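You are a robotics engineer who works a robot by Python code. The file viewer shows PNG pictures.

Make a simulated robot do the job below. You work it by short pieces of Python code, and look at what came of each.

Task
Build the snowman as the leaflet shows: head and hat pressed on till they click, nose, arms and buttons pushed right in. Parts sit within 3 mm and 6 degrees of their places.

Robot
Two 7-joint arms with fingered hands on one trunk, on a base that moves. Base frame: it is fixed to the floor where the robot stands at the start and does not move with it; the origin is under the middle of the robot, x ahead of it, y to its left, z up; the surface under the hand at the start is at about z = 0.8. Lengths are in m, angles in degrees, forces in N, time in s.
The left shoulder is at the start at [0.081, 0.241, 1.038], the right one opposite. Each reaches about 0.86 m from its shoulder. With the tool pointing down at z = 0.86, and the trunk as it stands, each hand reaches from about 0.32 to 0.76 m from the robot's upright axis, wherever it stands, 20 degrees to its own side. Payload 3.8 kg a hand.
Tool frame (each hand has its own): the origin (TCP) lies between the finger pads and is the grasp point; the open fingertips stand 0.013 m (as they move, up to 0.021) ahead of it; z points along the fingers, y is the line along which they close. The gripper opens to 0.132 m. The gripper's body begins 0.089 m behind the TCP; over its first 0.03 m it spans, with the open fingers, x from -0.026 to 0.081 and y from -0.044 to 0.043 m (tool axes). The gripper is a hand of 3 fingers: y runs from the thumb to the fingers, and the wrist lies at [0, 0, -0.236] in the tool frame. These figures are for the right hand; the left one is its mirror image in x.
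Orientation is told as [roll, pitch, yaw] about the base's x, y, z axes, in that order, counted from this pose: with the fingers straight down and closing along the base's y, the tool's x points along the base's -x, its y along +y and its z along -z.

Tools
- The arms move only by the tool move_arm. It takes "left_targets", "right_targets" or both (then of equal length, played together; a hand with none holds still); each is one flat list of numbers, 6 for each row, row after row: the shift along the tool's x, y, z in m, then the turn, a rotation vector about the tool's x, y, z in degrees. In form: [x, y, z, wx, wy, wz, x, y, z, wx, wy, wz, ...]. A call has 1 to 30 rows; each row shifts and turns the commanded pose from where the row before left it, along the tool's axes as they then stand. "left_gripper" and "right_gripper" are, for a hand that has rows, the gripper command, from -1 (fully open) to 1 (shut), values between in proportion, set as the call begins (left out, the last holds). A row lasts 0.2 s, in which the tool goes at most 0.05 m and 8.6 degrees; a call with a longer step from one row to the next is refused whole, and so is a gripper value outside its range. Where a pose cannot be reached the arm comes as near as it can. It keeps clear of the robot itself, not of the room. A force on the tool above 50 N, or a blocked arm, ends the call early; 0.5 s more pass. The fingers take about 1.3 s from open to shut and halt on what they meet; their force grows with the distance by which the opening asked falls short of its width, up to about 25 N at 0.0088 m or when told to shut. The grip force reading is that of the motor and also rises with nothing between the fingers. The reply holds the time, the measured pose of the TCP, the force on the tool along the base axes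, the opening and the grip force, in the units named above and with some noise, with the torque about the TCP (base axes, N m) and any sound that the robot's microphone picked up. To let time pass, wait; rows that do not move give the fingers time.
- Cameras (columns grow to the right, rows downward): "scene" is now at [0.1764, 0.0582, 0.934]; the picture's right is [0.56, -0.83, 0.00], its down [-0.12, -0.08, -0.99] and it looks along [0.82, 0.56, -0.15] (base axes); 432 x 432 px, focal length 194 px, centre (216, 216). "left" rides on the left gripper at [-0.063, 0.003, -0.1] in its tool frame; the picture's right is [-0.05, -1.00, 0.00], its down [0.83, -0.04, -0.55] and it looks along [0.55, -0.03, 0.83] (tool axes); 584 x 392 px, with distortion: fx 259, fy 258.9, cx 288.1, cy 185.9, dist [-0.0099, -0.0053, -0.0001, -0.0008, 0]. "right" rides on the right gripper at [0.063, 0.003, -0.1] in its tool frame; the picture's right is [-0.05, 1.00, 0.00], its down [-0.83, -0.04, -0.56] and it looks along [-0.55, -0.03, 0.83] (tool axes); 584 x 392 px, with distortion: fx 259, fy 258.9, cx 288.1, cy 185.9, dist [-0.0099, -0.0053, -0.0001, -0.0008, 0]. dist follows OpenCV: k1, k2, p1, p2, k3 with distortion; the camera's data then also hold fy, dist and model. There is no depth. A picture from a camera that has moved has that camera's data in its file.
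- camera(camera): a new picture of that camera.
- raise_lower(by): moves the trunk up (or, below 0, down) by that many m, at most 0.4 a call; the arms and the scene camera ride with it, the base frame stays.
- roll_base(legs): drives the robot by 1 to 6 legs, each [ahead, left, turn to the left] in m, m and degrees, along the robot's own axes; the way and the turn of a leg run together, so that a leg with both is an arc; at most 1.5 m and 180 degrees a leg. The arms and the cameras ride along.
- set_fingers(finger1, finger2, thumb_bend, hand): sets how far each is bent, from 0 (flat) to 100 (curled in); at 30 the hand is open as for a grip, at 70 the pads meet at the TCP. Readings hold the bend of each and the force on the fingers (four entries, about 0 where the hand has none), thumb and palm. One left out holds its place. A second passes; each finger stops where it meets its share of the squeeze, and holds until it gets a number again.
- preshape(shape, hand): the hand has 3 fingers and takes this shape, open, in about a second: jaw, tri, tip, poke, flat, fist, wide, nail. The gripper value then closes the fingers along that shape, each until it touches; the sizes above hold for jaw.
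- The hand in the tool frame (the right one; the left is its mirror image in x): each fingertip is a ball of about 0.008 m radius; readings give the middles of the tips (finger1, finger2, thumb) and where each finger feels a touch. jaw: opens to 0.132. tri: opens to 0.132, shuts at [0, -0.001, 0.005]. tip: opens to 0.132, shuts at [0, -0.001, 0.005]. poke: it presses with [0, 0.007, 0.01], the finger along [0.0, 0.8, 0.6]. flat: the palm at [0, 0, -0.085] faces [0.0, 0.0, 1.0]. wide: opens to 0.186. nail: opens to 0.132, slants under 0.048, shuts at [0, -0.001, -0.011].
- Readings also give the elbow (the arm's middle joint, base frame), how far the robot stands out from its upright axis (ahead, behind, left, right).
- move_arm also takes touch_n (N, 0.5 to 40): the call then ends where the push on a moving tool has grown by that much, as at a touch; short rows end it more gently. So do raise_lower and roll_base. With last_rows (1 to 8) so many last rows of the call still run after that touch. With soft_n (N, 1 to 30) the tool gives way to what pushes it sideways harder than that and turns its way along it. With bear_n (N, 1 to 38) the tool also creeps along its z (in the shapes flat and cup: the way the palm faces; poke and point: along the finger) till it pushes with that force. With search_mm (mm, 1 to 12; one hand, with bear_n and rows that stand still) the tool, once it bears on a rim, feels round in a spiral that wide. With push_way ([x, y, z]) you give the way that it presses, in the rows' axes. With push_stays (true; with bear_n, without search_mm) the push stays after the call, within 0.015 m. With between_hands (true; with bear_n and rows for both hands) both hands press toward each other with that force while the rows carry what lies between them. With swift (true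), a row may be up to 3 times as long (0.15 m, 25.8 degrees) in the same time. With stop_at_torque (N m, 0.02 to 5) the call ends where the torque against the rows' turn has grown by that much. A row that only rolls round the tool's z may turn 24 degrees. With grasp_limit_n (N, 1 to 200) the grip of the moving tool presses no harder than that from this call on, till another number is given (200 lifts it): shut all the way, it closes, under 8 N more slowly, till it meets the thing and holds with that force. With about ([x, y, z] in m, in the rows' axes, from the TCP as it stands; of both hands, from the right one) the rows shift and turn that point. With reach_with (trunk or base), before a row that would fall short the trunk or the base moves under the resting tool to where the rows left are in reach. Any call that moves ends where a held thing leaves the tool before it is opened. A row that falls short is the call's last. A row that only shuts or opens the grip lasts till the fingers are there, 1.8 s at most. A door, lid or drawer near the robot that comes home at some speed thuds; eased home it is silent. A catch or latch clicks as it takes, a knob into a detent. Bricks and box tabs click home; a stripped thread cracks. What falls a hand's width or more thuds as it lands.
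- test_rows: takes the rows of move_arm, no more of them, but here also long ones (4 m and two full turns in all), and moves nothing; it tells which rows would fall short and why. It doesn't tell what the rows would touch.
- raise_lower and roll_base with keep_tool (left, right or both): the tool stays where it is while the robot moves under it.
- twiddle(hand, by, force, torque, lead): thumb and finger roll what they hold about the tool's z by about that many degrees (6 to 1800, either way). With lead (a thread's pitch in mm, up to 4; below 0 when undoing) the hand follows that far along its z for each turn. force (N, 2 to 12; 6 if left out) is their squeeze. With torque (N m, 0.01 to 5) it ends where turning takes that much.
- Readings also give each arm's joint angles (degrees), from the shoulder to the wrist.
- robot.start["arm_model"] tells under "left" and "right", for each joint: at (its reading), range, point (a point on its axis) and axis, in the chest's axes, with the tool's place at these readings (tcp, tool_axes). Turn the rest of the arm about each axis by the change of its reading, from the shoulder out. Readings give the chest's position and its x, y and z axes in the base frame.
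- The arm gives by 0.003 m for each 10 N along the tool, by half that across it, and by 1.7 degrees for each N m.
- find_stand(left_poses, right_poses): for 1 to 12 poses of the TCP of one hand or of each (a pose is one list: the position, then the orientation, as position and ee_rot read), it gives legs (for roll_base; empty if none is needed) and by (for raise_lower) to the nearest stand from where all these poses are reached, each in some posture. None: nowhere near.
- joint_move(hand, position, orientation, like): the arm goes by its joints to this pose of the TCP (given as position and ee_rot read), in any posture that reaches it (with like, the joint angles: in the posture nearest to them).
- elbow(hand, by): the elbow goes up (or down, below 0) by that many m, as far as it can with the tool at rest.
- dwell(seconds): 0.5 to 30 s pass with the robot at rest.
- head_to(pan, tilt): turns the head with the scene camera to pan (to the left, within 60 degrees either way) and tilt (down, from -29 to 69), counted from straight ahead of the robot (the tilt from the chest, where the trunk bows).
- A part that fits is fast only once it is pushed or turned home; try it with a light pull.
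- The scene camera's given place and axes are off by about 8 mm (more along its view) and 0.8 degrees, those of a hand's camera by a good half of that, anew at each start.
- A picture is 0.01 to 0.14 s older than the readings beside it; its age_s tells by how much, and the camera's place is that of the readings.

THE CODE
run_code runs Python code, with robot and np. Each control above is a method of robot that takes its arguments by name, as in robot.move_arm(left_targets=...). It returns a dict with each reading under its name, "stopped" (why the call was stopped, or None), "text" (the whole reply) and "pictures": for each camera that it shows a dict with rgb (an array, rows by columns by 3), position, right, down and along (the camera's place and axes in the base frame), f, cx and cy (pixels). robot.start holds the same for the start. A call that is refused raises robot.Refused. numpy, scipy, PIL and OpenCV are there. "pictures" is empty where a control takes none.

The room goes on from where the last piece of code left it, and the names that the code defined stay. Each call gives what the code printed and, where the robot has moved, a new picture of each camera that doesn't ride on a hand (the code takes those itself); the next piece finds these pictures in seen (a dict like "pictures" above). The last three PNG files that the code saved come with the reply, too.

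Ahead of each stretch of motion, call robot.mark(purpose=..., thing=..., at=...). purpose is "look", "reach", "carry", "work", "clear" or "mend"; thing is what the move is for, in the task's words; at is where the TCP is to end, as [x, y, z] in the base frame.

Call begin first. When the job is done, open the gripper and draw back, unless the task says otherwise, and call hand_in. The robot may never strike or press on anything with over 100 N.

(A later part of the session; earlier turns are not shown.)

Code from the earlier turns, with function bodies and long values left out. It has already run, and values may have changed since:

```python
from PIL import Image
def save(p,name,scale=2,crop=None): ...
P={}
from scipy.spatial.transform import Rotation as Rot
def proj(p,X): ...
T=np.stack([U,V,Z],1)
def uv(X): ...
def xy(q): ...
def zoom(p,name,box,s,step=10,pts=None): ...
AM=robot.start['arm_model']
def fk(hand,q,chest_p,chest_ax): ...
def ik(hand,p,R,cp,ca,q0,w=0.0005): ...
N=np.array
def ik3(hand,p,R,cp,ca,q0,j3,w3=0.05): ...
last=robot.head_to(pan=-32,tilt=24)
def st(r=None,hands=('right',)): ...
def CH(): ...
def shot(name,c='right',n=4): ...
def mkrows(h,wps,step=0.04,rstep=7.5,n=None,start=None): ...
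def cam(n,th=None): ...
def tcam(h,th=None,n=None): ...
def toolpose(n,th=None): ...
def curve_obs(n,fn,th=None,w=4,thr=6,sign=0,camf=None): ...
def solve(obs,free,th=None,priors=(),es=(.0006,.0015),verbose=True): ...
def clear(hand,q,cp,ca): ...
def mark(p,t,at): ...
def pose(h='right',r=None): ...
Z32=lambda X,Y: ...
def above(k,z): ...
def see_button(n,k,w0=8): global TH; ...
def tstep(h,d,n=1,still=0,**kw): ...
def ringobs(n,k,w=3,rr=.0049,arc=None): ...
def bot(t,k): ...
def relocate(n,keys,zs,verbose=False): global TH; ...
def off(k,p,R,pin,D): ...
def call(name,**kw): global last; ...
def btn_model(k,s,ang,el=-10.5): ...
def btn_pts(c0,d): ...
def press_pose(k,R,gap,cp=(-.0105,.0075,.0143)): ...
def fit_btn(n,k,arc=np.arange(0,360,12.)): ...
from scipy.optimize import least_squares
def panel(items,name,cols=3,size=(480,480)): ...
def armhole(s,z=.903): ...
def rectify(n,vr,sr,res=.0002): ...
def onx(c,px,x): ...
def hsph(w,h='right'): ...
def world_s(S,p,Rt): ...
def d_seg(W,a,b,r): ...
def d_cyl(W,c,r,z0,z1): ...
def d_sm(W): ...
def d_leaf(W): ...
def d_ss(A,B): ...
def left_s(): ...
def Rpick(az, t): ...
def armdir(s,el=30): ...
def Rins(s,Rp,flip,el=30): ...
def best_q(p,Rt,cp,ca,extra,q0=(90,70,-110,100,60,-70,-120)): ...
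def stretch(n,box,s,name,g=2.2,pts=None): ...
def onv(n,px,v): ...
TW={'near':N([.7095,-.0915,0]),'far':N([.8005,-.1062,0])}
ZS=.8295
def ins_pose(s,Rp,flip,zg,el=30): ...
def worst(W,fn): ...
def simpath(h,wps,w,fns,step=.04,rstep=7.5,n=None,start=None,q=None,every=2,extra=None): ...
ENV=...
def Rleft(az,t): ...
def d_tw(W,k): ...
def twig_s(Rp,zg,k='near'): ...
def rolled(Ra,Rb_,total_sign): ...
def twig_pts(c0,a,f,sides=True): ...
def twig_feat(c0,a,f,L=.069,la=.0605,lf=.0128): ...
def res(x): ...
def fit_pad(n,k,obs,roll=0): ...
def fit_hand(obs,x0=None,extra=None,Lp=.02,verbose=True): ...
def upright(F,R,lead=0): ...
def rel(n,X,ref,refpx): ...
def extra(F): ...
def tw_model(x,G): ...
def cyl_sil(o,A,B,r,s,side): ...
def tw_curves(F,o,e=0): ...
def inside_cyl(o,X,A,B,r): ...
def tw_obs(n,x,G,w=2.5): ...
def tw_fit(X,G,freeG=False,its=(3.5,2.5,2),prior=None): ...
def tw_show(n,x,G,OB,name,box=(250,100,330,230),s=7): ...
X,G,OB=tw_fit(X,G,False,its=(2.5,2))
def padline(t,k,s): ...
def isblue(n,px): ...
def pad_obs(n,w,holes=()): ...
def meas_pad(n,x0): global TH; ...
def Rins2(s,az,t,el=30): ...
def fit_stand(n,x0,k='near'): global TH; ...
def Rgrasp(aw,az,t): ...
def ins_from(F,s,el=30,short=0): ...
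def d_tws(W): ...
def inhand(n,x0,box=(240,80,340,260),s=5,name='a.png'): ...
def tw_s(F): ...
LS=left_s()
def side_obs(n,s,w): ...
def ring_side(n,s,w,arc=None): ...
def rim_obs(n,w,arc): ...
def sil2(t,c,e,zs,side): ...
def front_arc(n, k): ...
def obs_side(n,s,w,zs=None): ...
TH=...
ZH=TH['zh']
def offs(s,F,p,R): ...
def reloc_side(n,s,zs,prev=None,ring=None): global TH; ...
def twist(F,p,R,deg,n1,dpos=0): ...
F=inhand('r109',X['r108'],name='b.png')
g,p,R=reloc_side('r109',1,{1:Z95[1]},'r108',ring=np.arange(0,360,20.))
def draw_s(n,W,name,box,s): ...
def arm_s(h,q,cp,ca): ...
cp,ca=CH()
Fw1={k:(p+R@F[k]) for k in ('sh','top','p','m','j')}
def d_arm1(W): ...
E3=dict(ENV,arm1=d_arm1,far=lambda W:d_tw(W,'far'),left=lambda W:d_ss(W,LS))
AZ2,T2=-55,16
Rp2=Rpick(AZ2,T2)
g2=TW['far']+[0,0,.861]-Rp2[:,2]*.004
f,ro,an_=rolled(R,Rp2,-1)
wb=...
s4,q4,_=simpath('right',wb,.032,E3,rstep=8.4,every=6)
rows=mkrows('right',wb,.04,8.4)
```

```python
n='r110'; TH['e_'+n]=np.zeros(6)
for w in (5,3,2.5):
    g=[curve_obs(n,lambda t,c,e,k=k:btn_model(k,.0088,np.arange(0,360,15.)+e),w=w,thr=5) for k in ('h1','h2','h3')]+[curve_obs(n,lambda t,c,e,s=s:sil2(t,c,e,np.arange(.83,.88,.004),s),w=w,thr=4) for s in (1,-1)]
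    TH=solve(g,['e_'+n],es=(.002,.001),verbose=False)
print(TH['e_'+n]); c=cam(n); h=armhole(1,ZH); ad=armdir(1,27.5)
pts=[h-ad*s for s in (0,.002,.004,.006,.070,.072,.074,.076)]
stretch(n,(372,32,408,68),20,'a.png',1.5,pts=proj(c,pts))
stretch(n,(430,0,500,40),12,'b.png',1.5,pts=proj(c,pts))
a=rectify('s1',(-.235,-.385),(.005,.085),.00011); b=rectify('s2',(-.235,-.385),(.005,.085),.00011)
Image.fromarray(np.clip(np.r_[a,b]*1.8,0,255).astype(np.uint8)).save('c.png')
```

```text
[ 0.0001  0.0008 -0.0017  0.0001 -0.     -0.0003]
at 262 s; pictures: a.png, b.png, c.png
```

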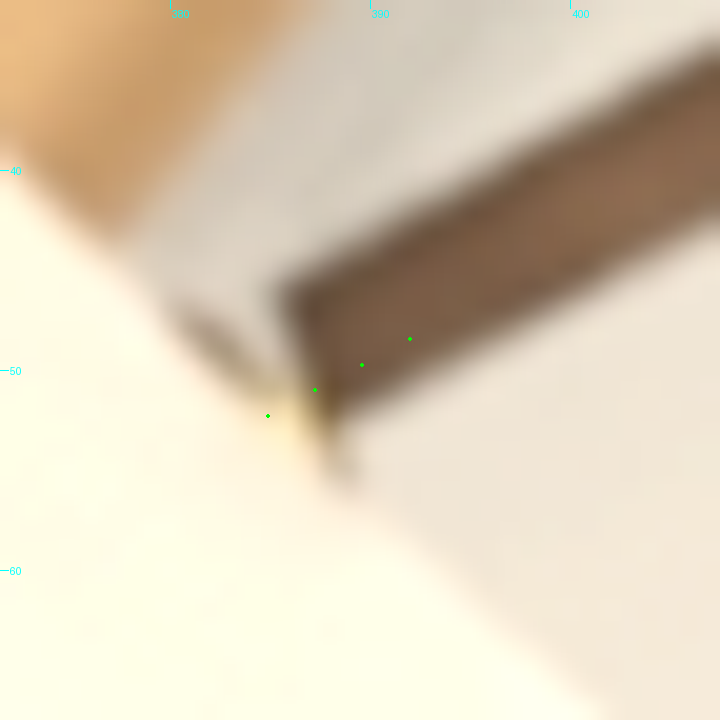

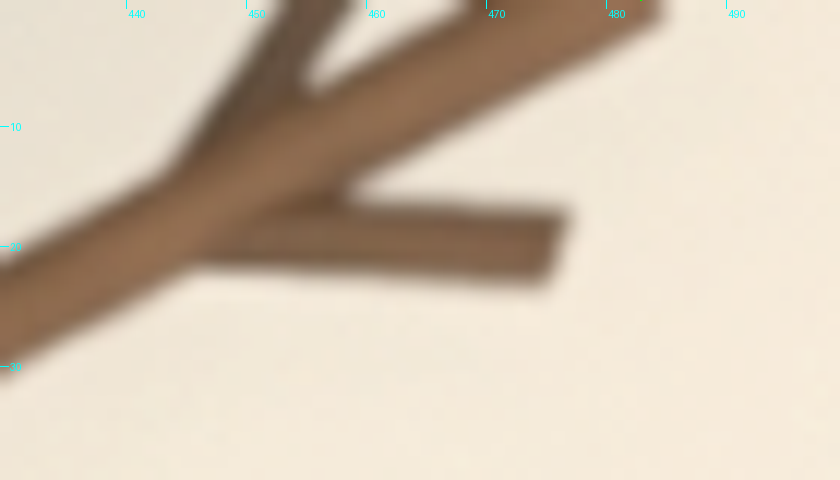

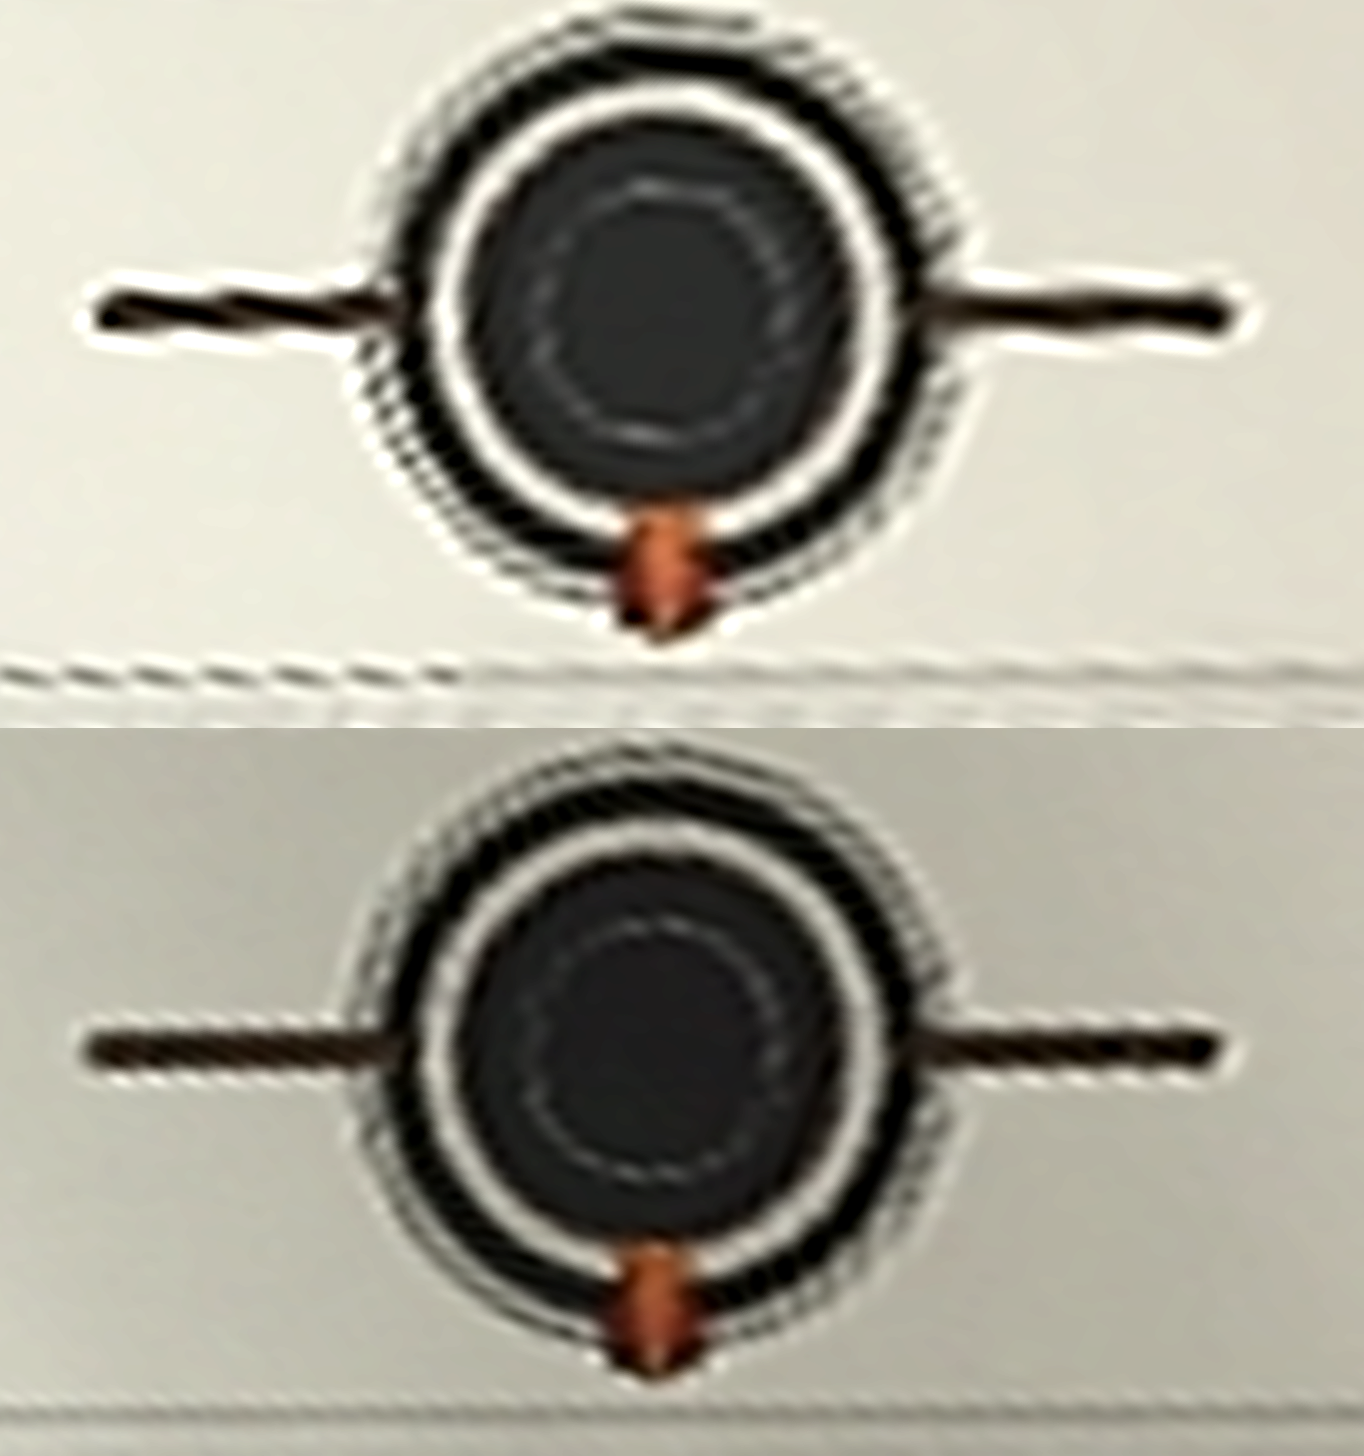

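```python
import inspect
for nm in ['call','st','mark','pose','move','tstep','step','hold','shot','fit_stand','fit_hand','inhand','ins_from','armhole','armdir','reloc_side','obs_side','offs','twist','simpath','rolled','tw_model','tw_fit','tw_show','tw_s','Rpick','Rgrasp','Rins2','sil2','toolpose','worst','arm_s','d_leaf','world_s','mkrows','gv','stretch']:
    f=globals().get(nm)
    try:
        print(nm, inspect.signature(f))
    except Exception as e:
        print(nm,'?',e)
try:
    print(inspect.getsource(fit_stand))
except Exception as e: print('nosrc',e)
print(rows.shape, g2, TW, TH)
print(np.round(rows[9:],4))
st()
```

```text
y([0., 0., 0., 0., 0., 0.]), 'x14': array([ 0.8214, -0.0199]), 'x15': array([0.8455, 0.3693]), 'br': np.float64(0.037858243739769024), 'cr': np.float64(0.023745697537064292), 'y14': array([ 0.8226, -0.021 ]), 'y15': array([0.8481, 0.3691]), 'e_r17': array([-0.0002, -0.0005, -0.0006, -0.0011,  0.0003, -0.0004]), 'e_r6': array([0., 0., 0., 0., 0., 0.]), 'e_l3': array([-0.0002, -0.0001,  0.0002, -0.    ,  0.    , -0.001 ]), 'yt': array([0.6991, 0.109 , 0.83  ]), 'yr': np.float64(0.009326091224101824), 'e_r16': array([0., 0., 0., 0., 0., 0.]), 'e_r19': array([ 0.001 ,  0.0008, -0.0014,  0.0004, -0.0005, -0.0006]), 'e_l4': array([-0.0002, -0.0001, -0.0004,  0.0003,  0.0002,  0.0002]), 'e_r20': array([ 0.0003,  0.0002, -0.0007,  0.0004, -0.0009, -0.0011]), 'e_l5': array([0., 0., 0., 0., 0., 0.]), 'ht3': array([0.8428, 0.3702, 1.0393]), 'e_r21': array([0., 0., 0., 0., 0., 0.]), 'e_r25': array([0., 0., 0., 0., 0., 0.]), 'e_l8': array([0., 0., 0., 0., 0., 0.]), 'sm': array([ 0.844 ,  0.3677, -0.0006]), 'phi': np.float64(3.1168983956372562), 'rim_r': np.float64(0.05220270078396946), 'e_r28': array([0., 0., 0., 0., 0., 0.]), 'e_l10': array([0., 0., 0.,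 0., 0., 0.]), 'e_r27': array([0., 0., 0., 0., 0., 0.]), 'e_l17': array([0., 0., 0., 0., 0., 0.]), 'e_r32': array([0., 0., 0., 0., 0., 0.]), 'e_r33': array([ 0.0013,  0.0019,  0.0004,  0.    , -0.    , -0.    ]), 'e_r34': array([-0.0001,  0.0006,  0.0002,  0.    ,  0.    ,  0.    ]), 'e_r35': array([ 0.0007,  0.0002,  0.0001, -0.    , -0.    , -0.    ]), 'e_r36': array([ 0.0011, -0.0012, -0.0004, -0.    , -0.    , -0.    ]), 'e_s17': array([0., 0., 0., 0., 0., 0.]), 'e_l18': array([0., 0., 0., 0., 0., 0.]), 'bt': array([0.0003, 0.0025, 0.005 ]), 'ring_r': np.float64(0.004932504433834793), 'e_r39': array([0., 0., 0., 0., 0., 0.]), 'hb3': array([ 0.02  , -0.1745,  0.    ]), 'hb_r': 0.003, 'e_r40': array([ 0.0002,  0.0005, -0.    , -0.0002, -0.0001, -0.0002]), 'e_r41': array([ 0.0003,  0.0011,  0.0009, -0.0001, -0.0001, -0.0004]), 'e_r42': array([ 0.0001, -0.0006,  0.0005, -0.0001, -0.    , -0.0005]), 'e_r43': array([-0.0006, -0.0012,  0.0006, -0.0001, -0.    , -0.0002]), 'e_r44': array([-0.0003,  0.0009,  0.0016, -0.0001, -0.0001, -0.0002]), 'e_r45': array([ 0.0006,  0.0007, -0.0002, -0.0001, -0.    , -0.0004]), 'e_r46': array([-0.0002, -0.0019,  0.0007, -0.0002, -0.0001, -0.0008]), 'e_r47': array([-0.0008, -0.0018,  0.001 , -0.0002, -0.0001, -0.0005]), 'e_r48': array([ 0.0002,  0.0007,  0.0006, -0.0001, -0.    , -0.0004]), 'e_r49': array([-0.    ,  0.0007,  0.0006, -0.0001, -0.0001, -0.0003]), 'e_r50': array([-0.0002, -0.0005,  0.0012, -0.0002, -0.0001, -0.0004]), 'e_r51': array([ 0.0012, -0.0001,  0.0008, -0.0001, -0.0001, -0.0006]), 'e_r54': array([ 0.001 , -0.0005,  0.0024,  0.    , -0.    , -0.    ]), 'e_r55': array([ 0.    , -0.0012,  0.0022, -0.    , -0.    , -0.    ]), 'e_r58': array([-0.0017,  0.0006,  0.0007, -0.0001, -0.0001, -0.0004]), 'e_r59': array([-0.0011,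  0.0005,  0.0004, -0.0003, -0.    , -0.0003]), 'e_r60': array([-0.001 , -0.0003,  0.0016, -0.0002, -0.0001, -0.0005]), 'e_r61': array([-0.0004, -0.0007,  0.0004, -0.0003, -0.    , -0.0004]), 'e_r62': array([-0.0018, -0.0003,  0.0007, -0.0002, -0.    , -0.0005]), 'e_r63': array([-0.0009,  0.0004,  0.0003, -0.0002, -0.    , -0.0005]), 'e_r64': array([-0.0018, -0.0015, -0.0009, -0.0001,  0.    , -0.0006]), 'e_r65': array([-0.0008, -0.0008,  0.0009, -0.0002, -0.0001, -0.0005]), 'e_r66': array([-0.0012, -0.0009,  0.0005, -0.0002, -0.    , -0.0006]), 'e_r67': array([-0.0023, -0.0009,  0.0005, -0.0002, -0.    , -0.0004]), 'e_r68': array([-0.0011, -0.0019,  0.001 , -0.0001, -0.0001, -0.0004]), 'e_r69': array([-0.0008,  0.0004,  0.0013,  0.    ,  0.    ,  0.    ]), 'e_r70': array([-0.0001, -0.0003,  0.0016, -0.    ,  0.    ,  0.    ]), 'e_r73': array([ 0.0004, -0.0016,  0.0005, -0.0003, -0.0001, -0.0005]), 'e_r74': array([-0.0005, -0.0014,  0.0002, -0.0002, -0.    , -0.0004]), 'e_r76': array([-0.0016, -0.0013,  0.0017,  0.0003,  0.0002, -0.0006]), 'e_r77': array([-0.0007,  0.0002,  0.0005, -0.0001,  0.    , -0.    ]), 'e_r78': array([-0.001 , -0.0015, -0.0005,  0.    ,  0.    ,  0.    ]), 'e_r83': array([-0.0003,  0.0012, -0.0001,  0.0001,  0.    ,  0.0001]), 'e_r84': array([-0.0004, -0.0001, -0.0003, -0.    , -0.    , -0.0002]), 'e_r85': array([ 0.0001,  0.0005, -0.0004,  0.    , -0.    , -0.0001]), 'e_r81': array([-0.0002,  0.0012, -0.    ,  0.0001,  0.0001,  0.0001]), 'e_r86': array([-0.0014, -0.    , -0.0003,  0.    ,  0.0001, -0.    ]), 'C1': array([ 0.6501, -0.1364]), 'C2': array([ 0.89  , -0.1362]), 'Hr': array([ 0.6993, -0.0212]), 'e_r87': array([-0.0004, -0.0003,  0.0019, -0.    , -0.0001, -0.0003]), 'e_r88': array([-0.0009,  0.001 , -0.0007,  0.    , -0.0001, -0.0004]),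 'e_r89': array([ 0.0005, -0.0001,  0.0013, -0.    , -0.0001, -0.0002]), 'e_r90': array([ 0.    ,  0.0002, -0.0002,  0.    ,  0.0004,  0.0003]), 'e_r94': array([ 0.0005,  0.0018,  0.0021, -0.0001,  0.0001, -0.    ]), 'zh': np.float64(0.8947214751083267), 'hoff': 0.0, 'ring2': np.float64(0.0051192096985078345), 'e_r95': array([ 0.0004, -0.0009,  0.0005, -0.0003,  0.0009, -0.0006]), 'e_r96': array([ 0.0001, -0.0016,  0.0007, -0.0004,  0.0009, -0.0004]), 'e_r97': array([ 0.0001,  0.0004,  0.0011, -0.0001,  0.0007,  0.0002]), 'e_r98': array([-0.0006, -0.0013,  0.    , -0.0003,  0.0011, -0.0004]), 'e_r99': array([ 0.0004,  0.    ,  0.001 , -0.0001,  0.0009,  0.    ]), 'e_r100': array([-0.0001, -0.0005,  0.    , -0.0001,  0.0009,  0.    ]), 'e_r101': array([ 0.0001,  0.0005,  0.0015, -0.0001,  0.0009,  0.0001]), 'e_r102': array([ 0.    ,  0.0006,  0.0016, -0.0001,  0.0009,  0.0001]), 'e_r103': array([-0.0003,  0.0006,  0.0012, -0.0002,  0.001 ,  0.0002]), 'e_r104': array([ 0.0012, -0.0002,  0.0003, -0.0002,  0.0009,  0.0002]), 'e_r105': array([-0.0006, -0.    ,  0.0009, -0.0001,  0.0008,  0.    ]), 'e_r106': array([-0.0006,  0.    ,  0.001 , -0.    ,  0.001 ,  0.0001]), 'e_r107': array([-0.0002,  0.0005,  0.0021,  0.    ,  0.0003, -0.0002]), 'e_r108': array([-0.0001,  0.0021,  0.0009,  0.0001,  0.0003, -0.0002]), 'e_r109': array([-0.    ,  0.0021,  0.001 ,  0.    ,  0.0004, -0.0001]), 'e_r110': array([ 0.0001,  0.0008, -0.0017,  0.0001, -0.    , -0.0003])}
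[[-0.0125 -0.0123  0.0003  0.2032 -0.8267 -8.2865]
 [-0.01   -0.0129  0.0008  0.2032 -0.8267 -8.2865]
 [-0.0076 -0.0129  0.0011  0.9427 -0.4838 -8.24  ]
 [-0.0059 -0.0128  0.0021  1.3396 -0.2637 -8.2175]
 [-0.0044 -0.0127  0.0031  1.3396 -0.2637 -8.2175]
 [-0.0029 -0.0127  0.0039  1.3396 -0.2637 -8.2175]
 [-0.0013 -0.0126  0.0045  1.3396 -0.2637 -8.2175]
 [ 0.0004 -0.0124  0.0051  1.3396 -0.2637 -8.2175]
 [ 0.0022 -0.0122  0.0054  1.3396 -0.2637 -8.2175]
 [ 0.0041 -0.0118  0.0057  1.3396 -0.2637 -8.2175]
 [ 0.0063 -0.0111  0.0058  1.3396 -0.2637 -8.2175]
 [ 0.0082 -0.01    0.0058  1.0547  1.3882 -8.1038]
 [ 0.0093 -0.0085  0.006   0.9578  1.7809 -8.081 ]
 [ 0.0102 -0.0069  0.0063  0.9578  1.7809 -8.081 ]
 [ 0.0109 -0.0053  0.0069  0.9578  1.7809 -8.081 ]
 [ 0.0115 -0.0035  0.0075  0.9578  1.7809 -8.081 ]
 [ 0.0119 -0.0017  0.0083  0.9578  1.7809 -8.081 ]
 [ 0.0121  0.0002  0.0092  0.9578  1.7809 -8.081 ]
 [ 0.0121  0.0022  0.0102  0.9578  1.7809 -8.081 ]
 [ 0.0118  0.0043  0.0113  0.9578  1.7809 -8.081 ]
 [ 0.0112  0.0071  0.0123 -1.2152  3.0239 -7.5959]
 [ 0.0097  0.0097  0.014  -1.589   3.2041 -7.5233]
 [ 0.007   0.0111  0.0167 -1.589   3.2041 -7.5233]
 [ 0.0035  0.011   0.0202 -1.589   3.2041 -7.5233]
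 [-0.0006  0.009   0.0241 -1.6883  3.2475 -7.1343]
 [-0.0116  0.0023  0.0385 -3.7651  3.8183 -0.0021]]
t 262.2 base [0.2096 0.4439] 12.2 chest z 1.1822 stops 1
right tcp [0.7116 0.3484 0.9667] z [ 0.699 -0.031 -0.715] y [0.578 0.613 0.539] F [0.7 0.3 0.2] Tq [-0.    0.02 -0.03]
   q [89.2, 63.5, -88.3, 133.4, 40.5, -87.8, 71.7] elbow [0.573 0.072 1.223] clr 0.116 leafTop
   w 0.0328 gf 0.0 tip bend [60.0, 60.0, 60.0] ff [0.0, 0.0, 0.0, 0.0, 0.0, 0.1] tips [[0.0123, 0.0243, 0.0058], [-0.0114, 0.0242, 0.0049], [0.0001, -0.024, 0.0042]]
at 262 s; pictures: none, as the robot has not moved
```

```python
mark('reach','second twig arm',g2)
call('move_arm',right_targets=[float(x) for x in rows[9:24].ravel()]); st()
def clr_now(w=.033,extra=None):
    p,R=pose('right'); q=N(last['right_joint angles'],float); cp,ca=CH(); S=hsph(w)
    if extra is not None: S=np.r_[S,extra]
    W=np.r_[world_s(S,uv(p),T.T@R),arm_s('right',q,cp,ca)]
    print({k:round(float(f(W)),3) for k,f in E3.items()}); return W
def simrows(rows,w=.033,fns=None,every=2):
    fns=fns or E3; p,R=pose('right'); q=N(last['right_joint angles'],float); cp,ca=CH()
    for i,r in enumerate(rows):
        p=p+R@r[:3]; R=R@Rot.from_rotvec(np.radians(r[3:])).as_matrix()
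        q,e,ea=ik('right',p,R,cp,ca,q,w=0.002); W=np.r_[world_s(hsph(w),uv(p),T.T@R),arm_s('right',q,cp,ca)]
        if i%every==every-1 or i==len(rows)-1: print(i,uv(p).round(3),q.round(0),'e%.0f'%(e*1000),' '.join('%s %.3f'%(k,f(W)) for k,f in fns.items()))
W=clr_now(); simrows(rows[24:])
```

```text
t 265.5 base [0.2096 0.4439] 12.2 chest z 1.1822 stops 1
right tcp [0.7269 0.1371 0.9437] z [ 0.686 -0.372 -0.625] y [-0.548  0.302 -0.78 ] F [-0.8 -0.2 -0.1] Tq [-0.01  0.02 -0.01]
   q [103.7, 80.9, -124.6, 133.3, 30.3, -80.6, -46.7] elbow [0.51  0.001 1.283] clr 0.112 leafTop
   w 0.0328 gf 0.0 tip bend [60.0, 60.0, 60.0] ff [0.0, 0.1, 0.0, 0.0, 0.0, 0.1] tips [[0.0123, 0.0243, 0.0058], [-0.0114, 0.0242, 0.0049], [0.0001, -0.024, 0.0042]]
{'sm': 0.178, 'leaf': 0.115, 'gun': 0.12, 'shelf': 0.217, 'pad': 0.088, 'head': 0.139, 'arm1': 0.278, 'far': 0.228, 'left': 0.371}
1 [0.729 0.109 0.939] [ 105.   81. -130.  132.   28.  -81.  -61.] e0 sm 0.195 leaf 0.100 gun 0.113 shelf 0.218 pad 0.081 head 0.153 arm1 0.289 far 0.201 left 0.382
3 [0.733 0.079 0.934] [ 107.   80. -136.  130.   25.  -81.  -74.] e0 sm 0.216 leaf 0.093 gun 0.101 shelf 0.217 pad 0.075 head 0.171 arm1 0.307 far 0.166 left 0.398
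5 [0.737 0.045 0.926] [ 107.   78. -142.  126.   23.  -81.  -86.] e0 sm 0.235 leaf 0.082 gun 0.093 shelf 0.211 pad 0.072 head 0.192 arm1 0.328 far 0.132 left 0.414
7 [0.741 0.006 0.914] [ 106.   73. -147.  120.   25.  -83.  -96.] e0 sm 0.234 leaf 0.071 gun 0.088 shelf 0.197 pad 0.066 head 0.199 arm1 0.335 far 0.098 left 0.428
9 [ 0.753 -0.037  0.894] [  99.   69. -147.  110.   25.  -83. -108.] e0 sm 0.239 leaf 0.052 gun 0.089 shelf 0.193 pad 0.052 head 0.191 arm1 0.330 far 0.060 left 0.455
10 [ 0.772 -0.064  0.87 ] [  92.   64. -145.   98.   29.  -82. -107.] e0 sm 0.229 leaf 0.051 gun 0.113 shelf 0.196 pad 0.028 head 0.183 arm1 0.317 far 0.034 left 0.473
at 266 s; pictures: scene
```

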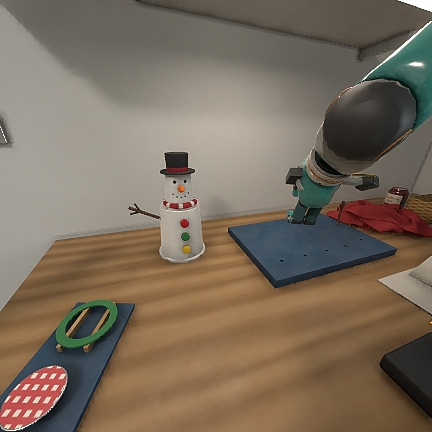

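```python
call('move_arm',right_targets=[float(x) for x in rows[24:].ravel()]); st(); W=clr_now()
shot('r111'); save(P['r111'],'b.png') if False else None
from PIL import Image
Image.fromarray(np.clip(P['r111']['rgb'],0,255).astype('uint8')).resize((1168,784),Image.LANCZOS).save('b.png')
p,R=toolpose('r111'); print(p,R)
```

```text
t 268.2 base [0.2097 0.4439] 12.2 chest z 1.1825 stops 1
right tcp [ 0.7769 -0.0645  0.8695] z [ 0.558 -0.783 -0.274] y [-0.814 -0.581  0.001] F [ 0.4  0.2 -0.2] Tq [0.05 0.01 0.03]
   q [79.0, 72.1, -123.5, 97.6, 20.3, -86.8, -119.7] elbow [0.533 0.009 1.185] clr 0.004 leafTop
   w 0.0328 gf 0.1 tip bend [60.0, 60.0, 60.0] ff [0.2, 0.0, 0.0, 0.0, 0.0, 0.1] tips [[0.0123, 0.0243, 0.0058], [-0.0114, 0.0242, 0.0049], [0.0001, -0.024, 0.0042]]
{'sm': 0.227, 'leaf': 0.011, 'gun': 0.113, 'shelf': 0.237, 'pad': 0.027, 'head': 0.195, 'arm1': 0.316, 'far': 0.03, 'left': 0.474}
[ 0.7747 -0.065   0.8693] [[ 0.1592 -0.8155  0.5563]
 [-0.2232 -0.5787 -0.7844]
 [ 0.9617  0.0005 -0.2742]]
at 268 s; pictures: scene, b.png
```

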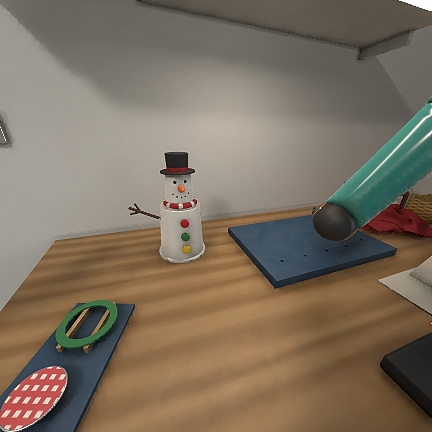

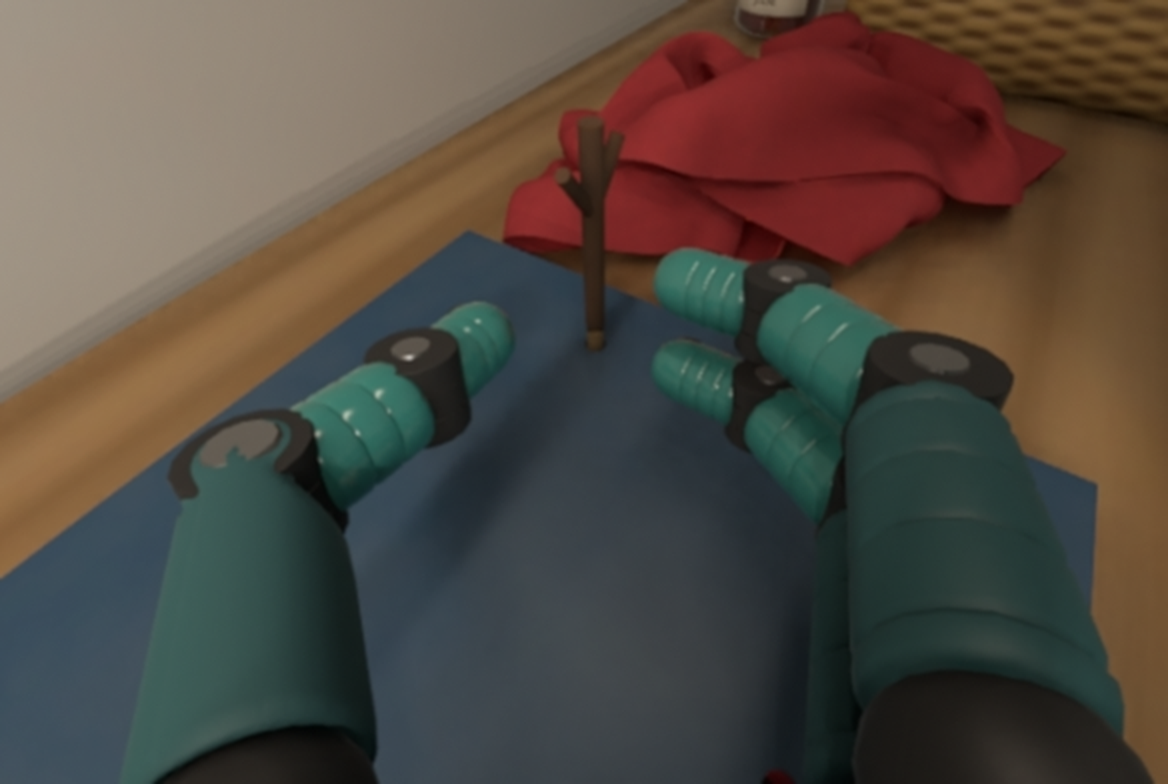

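```python
cp,ca=CH(); q0=N(last['right_joint angles'],float); p,R=pose('right')
print(AM['right']['range'])
shot('l38','left'); Image.fromarray(np.clip(P['l38']['rgb'],0,255).astype('uint8')).resize((1168,784),Image.LANCZOS).save('a.png')
print(last['text'])
```

```text
[[-66.0, 170.0], [-23.0, 147.0], [-147.0, 147.0], [2.0, 144.0], [-164.0, 164.0], [-115.0, 115.0], [-172.0, 172.0]]
time: 268.2
left_position: [0.3389, 0.8778, 1.0305]
left_ee_rot: [0.5, -78.7, -36.3]
left_ft_force: [-0.2, 1.0, 0.9]
left_wrist_torque: [-0.01, -0.01, 0.01]
left_grip_width: 0.0762
left_grip_force: 0.2
left_shape: jaw
left_bend: [47.0, 47.0, 47.0]
left_finger forces: [0.0, 0.1, 0.1, 0.0, 0.0, 0.0]
left_fingertips: [[-0.012, 0.0459, 0.0053], [0.0115, 0.0463, 0.0052], [-0.0002, -0.0472, 0.0041]]
left_joint angles: [39.1, 63.8, -33.7, 103.7, -43.9, 36.6, -158.7]
left_elbow: [-0.1464, 0.9963, 1.0698]
right_position: [0.736, 0.2571, 0.8695]
right_ee_rot: [0.2, 74.1, 149.7]
right_ft_force: [0.3, 0.4, -0.2]
right_wrist_torque: [0.04, 0.03, 0.03]
right_grip_width: 0.0328
right_grip_force: 0.1
right_shape: tip
right_bend: [60.0, 60.0, 60.0]
right_finger forces: [0.2, 0.0, 0.0, 0.0, 0.0, 0.1]
right_fingertips: [[0.0123, 0.0243, 0.0058], [-0.0114, 0.0242, 0.0049], [0.0001, -0.024, 0.0042]]
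right_joint angles: [79.0, 72.1, -123.5, 97.6, 20.3, -86.8, -119.7]
right_elbow: [0.4829, 0.2248, 1.185]
right joints allow a turn about the tool's z of: [360.0, -60.0]
trunk travel left (down, up): [-0.48, 0.002]
robot x, y, heading: [0.011, 0.4908, 36.2]
stands out: [0.554, 0.28, 0.581, 0.646]
chest position: [-0.0018, 0.4814, 1.1825]
chest axes: [[0.8007, 0.5855, -0.1269], [-0.5903, 0.8072, 0.0001], [0.1025, 0.0749, 0.9919]]
head pan, tilt: [-31.9, 24.0]
stops so far: 1
at 268 s; pictures: a.png
```

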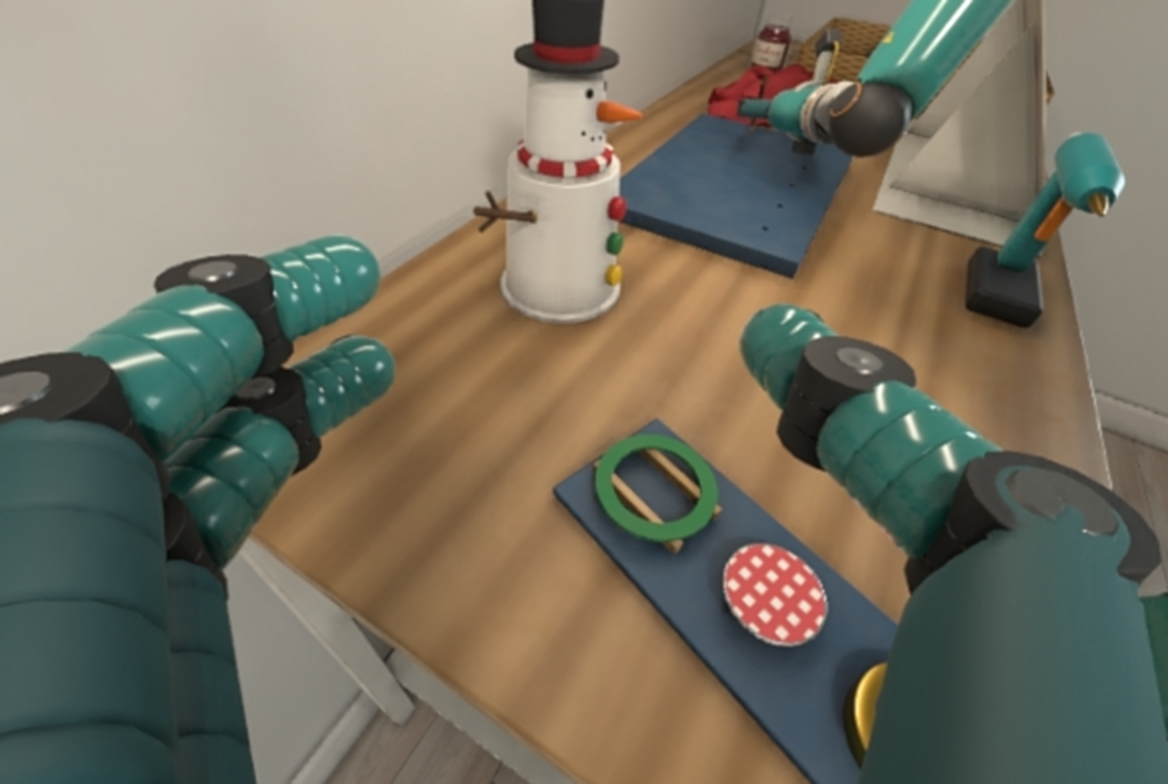

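```python
print(uv(P['l37']['position']),uv(P['l38']['position']))
a=P['l37']['rgb'][0:180,400:584]; b=P['l38']['rgb'][0:180,400:584]
Image.fromarray(np.clip(np.concatenate([a,b],1),0,255).astype('uint8')).resize((184*2*3,180*3),Image.LANCZOS).save('a.png')
def ikfix(p,R,q0,j,val):
    lo,hi=N(AM['right']['range']).T
    def f(q):
        pp,RR,_,_=fk('right',q,cp,ca); return np.r_[(pp-p)*100,Rot.from_matrix(RR@R.T).as_rotvec()*20,(q[j]-val)*.5]
    s=least_squares(f,np.clip(q0,lo+.01,hi-.01),bounds=(lo,hi)); return s.x
for nm,pp in (('pre',p),('grasp',p+R[:,2]*.05)):
    q=q0.copy()
    for j3 in (-123.5,-128,-132,-136,-140,-144,-146.5):
        q=ikfix(pp,R,q,2,j3); print(nm,q.round(0),'elbow',uv(fk('right',q,cp,ca)[2][3]).round(3),'leaf %.3f'%d_leaf(arm_s('right',q,cp,ca)),clear('right',q,cp,ca))
```

```text
[0.6259 0.7418 1.1123] [0.626  0.7416 1.1129]
pre [  79.   72. -124.   98.   20.  -87. -120.] elbow [0.534 0.009 1.189] leaf 0.010 (np.float64(0.003), 'leafTop')
pre [  82.   71. -128.   98.   22.  -86. -117.] elbow [0.54  0.017 1.195] leaf 0.019 (np.float64(0.01), 'leafTop')
pre [  84.   70. -132.   98.   24.  -85. -115.] elbow [0.546 0.025 1.2  ] leaf 0.026 (np.float64(0.017), 'leafTop')
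pre [  87.   68. -136.   97.   25.  -84. -113.] elbow [0.552 0.033 1.205] leaf 0.034 (np.float64(0.024), 'leafTop')
pre [  89.   66. -140.   97.   27.  -83. -111.] elbow [0.558 0.043 1.21 ] leaf 0.042 (np.float64(0.031), 'leafTop')
pre [  91.   64. -144.   97.   29.  -82. -108.] elbow [0.564 0.053 1.214] leaf 0.050 (np.float64(0.039), 'leafTop')
pre [  92.   63. -146.   97.   30.  -81. -107.] elbow [0.568 0.06  1.217] leaf 0.056 (np.float64(0.043), 'leafTop')
grasp [  76.   71. -124.   87.   20.  -78. -121.] elbow [0.534 0.01  1.176] leaf 0.003 (np.float64(-0.009), 'leafTop')
grasp [  79.   70. -128.   87.   21.  -77. -118.] elbow [0.54  0.017 1.181] leaf 0.010 (np.float64(-0.002), 'leafTop')
grasp [  81.   68. -132.   87.   23.  -76. -116.] elbow [0.546 0.025 1.186] leaf 0.017 (np.float64(0.004), 'leafTop')
grasp [  83.   67. -136.   86.   25.  -75. -114.] elbow [0.551 0.032 1.19 ] leaf 0.024 (np.float64(0.011), 'leafTop')
grasp [  85.   65. -140.   86.   26.  -74. -112.] elbow [0.557 0.041 1.194] leaf 0.032 (np.float64(0.018), 'leafTop')
grasp [  87.   64. -144.   86.   28.  -73. -110.] elbow [0.563 0.05  1.197] leaf 0.040 (np.float64(0.025), 'leafTop')
grasp [  88.   62. -146.   86.   29.  -72. -108.] elbow [0.566 0.056 1.199] leaf 0.045 (np.float64(0.03), 'leafTop')
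at 268 s; pictures: a.png
```

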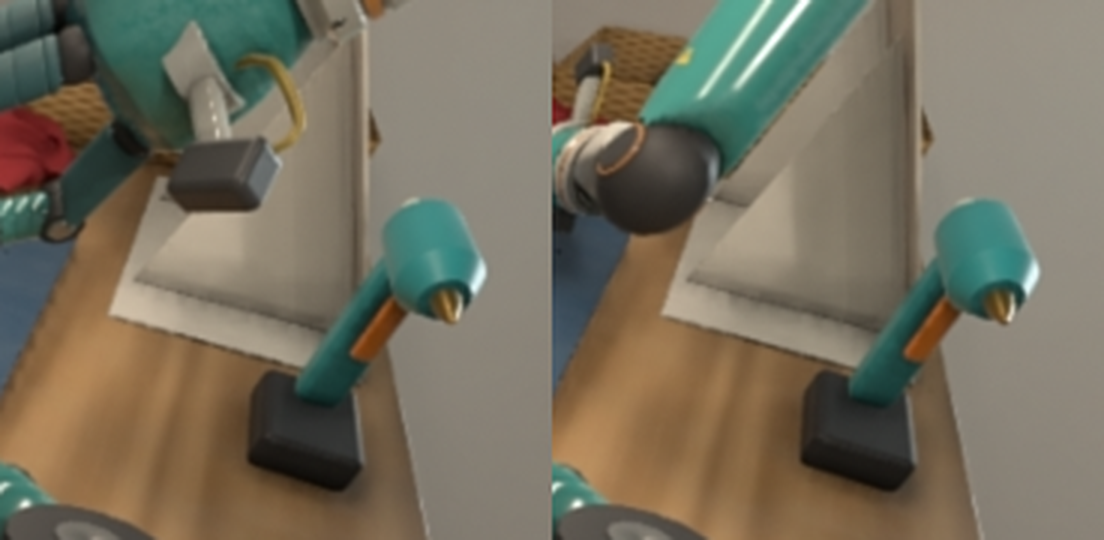

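```python
call('elbow',hand='right',by=0.026); st(); W=clr_now()
shot('r112')
p,R=toolpose('r112'); 
# initial guess from the standing place
sh=R.T@(TW['far']+[0,0,ZS]-p); a=R.T@N([0,0,-1.]); t=np.arctan2(a[2],-a[0]); c0=sh-a*(sh[0]/a[0])
x0=N([sh[0]/a[0],c0[1],c0[2],t,a[1],np.radians(-35)]); print(x0,ZS)
F0=tw_model(x0,G); c=tcam('right'); print({k:proj(c,F0[k])[0].round(1) for k in ('top','p','m','sh','j')})
stretch('r112',(260,40,340,190),6,'a.png',1.8,pts=np.concatenate([proj(c,F0[k]) for k in ('top','p','m','sh','j')]))
```

```text
t 269.3 base [0.2096 0.4439] 12.2 chest z 1.1817 stops 1
right tcp [ 0.7772 -0.0653  0.8692] z [ 0.555 -0.786 -0.274] y [-0.818 -0.576 -0.005] F [-1.  -0.4 -0.4] Tq [-0.01 -0.03 -0.02]
   q [89.9, 65.6, -141.2, 97.2, 27.7, -82.6, -109.8] elbow [0.56  0.049 1.214] clr 0.035 leafTop
   w 0.0328 gf 0.1 tip bend [60.0, 60.0, 60.0] ff [0.0, 0.0, 0.0, 0.0, 0.1, 0.0] tips [[0.0123, 0.0243, 0.0058], [-0.0114, 0.0242, 0.0049], [0.0001, -0.024, 0.0042]]
{'sm': 0.227, 'leaf': 0.046, 'gun': 0.117, 'shelf': 0.203, 'pad': 0.027, 'head': 0.184, 'arm1': 0.315, 'far': 0.03, 'left': 0.474}
[ 0.0256  0.0024  0.0503  0.2791  0.0037 -0.6109] 0.8295
{'top': array([290.8,  60.4]), 'p': array([277.1,  87.1]), 'm': array([304.5,  66. ]), 'sh': array([295. , 160.6]), 'j': array([292.7, 106.5])}
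at 269 s; pictures: scene, a.png
```

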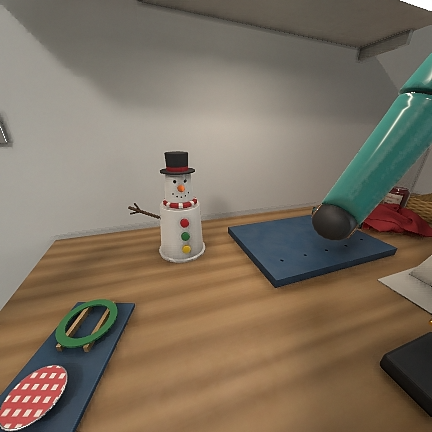

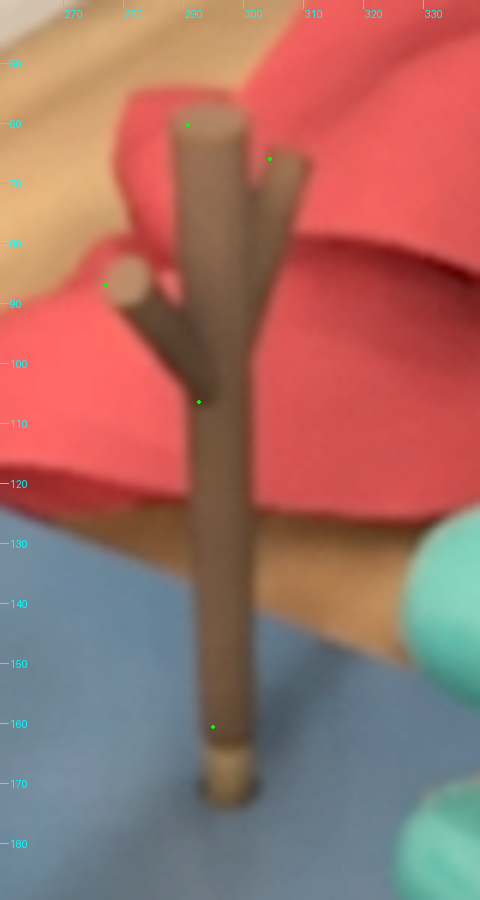

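```python
x0[1]+=.0019
Xn,_,OB=tw_fit({'r112':x0},G,False,its=(3.5,2.5,2)); X['r112']=Xn['r112']; F=tw_model(X['r112'],G)
tw_show('r112',X['r112'],G,OB,'a.png',(260,40,340,190),6)
print('sh world',p+R@F['sh'],'dir',R@F['a'],'f',R@F['f'])
# with the standing prior only (vertical stick at known height)
def pr(F,x):
    sh=p+R@F['sh']; a=R@F['a']; return np.r_[(sh[2]-ZS)/.001,a[:2]/.02]
Xn,_,OB=tw_fit({'r112':x0},G,False,its=(3.5,2.5,2),prior={'r112':pr}); F=tw_model(Xn['r112'],G); print('sh world',p+R@F['sh'],'dir',R@F['a'],'f',R@F['f'])
print(X['r90'],X['r91'])
```

```text
r112 [0.025  0.0042 0.0492] t 16.3 yaw 0.1 roll -35.6 tip [-0.049   0.0043  0.0636]
G [0.0689 0.0609 0.0128 0.0429 0.0033 0.002  0.026 ] rms 0.530876414420833
sh world [ 0.7986 -0.1065  0.8304] dir [ 0.0046 -0.0036 -1.0001] f [ 0.0085  1.     -0.0035]
r112 [0.0251 0.0042 0.0494] t 16.3 yaw 0.1 roll -35.7 tip [-0.049   0.0043  0.0638]
G [0.0689 0.0609 0.0128 0.0429 0.0033 0.002  0.026 ] rms 0.4938369369836202
sh world [ 0.7987 -0.1066  0.8303] dir [ 0.0047 -0.0039 -1.0001] f [ 0.0095  0.9999 -0.0038]
[ 0.0391  0.0006  0.0049  0.263  -0.0008  0.656 ] [ 0.0379 -0.0001  0.0041  0.2682  0.0113  0.6817]
at 269 s; pictures: a.png
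```

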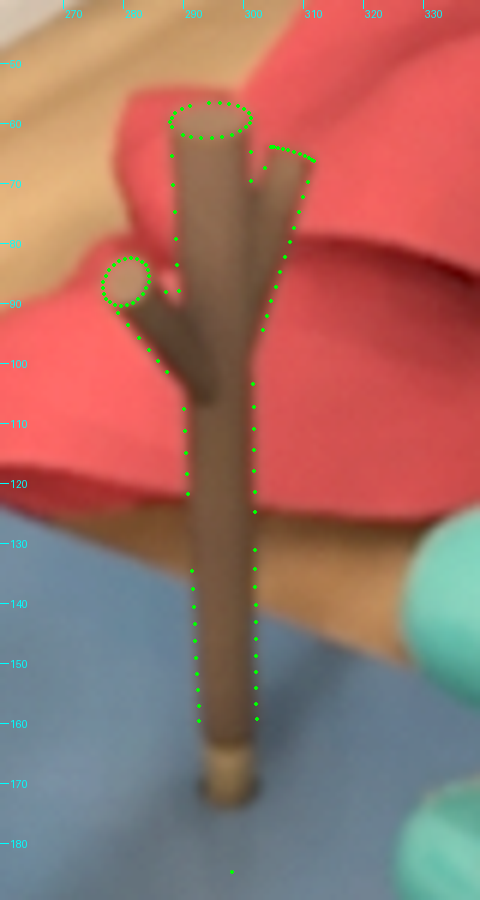

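```python
X['r112']=Xn['r112']; d=F['sh']-F['a']*.031-N([0,0,.004]); print(d)
tstep('right',d,n=3); st(); W=clr_now()
x0=X['r112'].copy(); x0[:3]=[.031,0,.004]
F=inhand('r113',x0); p,R=toolpose('r113'); print(p+R@F['sh'],R@F['a'],R@F['f'])
```

```text
[0.0057 0.0042 0.0438]
t 270.4 base [0.2096 0.4439] 12.2 chest z 1.1825 stops 1
right tcp [ 0.7999 -0.1021  0.865 ] z [ 0.552 -0.788 -0.272] y [-0.819 -0.573 -0.003] F [ 0.3 -0.  -1.4] Tq [0.   0.01 0.  ]
   q [81.3, 70.5, -130.0, 89.1, 22.2, -77.8, -117.9] elbow [0.543 0.018 1.191] clr 0.002 leafTop
   w 0.0328 gf 0.0 tip bend [60.0, 60.0, 60.0] ff [0.0, 0.0, 0.0, 0.0, 0.0, 0.1] tips [[0.0123, 0.0243, 0.0058], [-0.0114, 0.0242, 0.0049], [0.0001, -0.024, 0.0042]]
{'sm': 0.243, 'leaf': 0.016, 'gun': 0.13, 'shelf': 0.231, 'pad': 0.023, 'head': 0.192, 'arm1': 0.335, 'far': 0.009, 'left': 0.512}
r113 [0.032  0.0007 0.0001] t 9.0 yaw 0.4 roll -38.4 tip [-0.0573  0.0012  0.0092]
G [0.0689 0.0609 0.0128 0.0429 0.0033 0.002  0.026 ] rms 0.9327380299911399
[ 0.7948 -0.0998  0.8337] [-0.0735  0.0945 -0.9928] [0.0606 0.9941 0.0903]
at 270 s; pictures: scene, a.png
```

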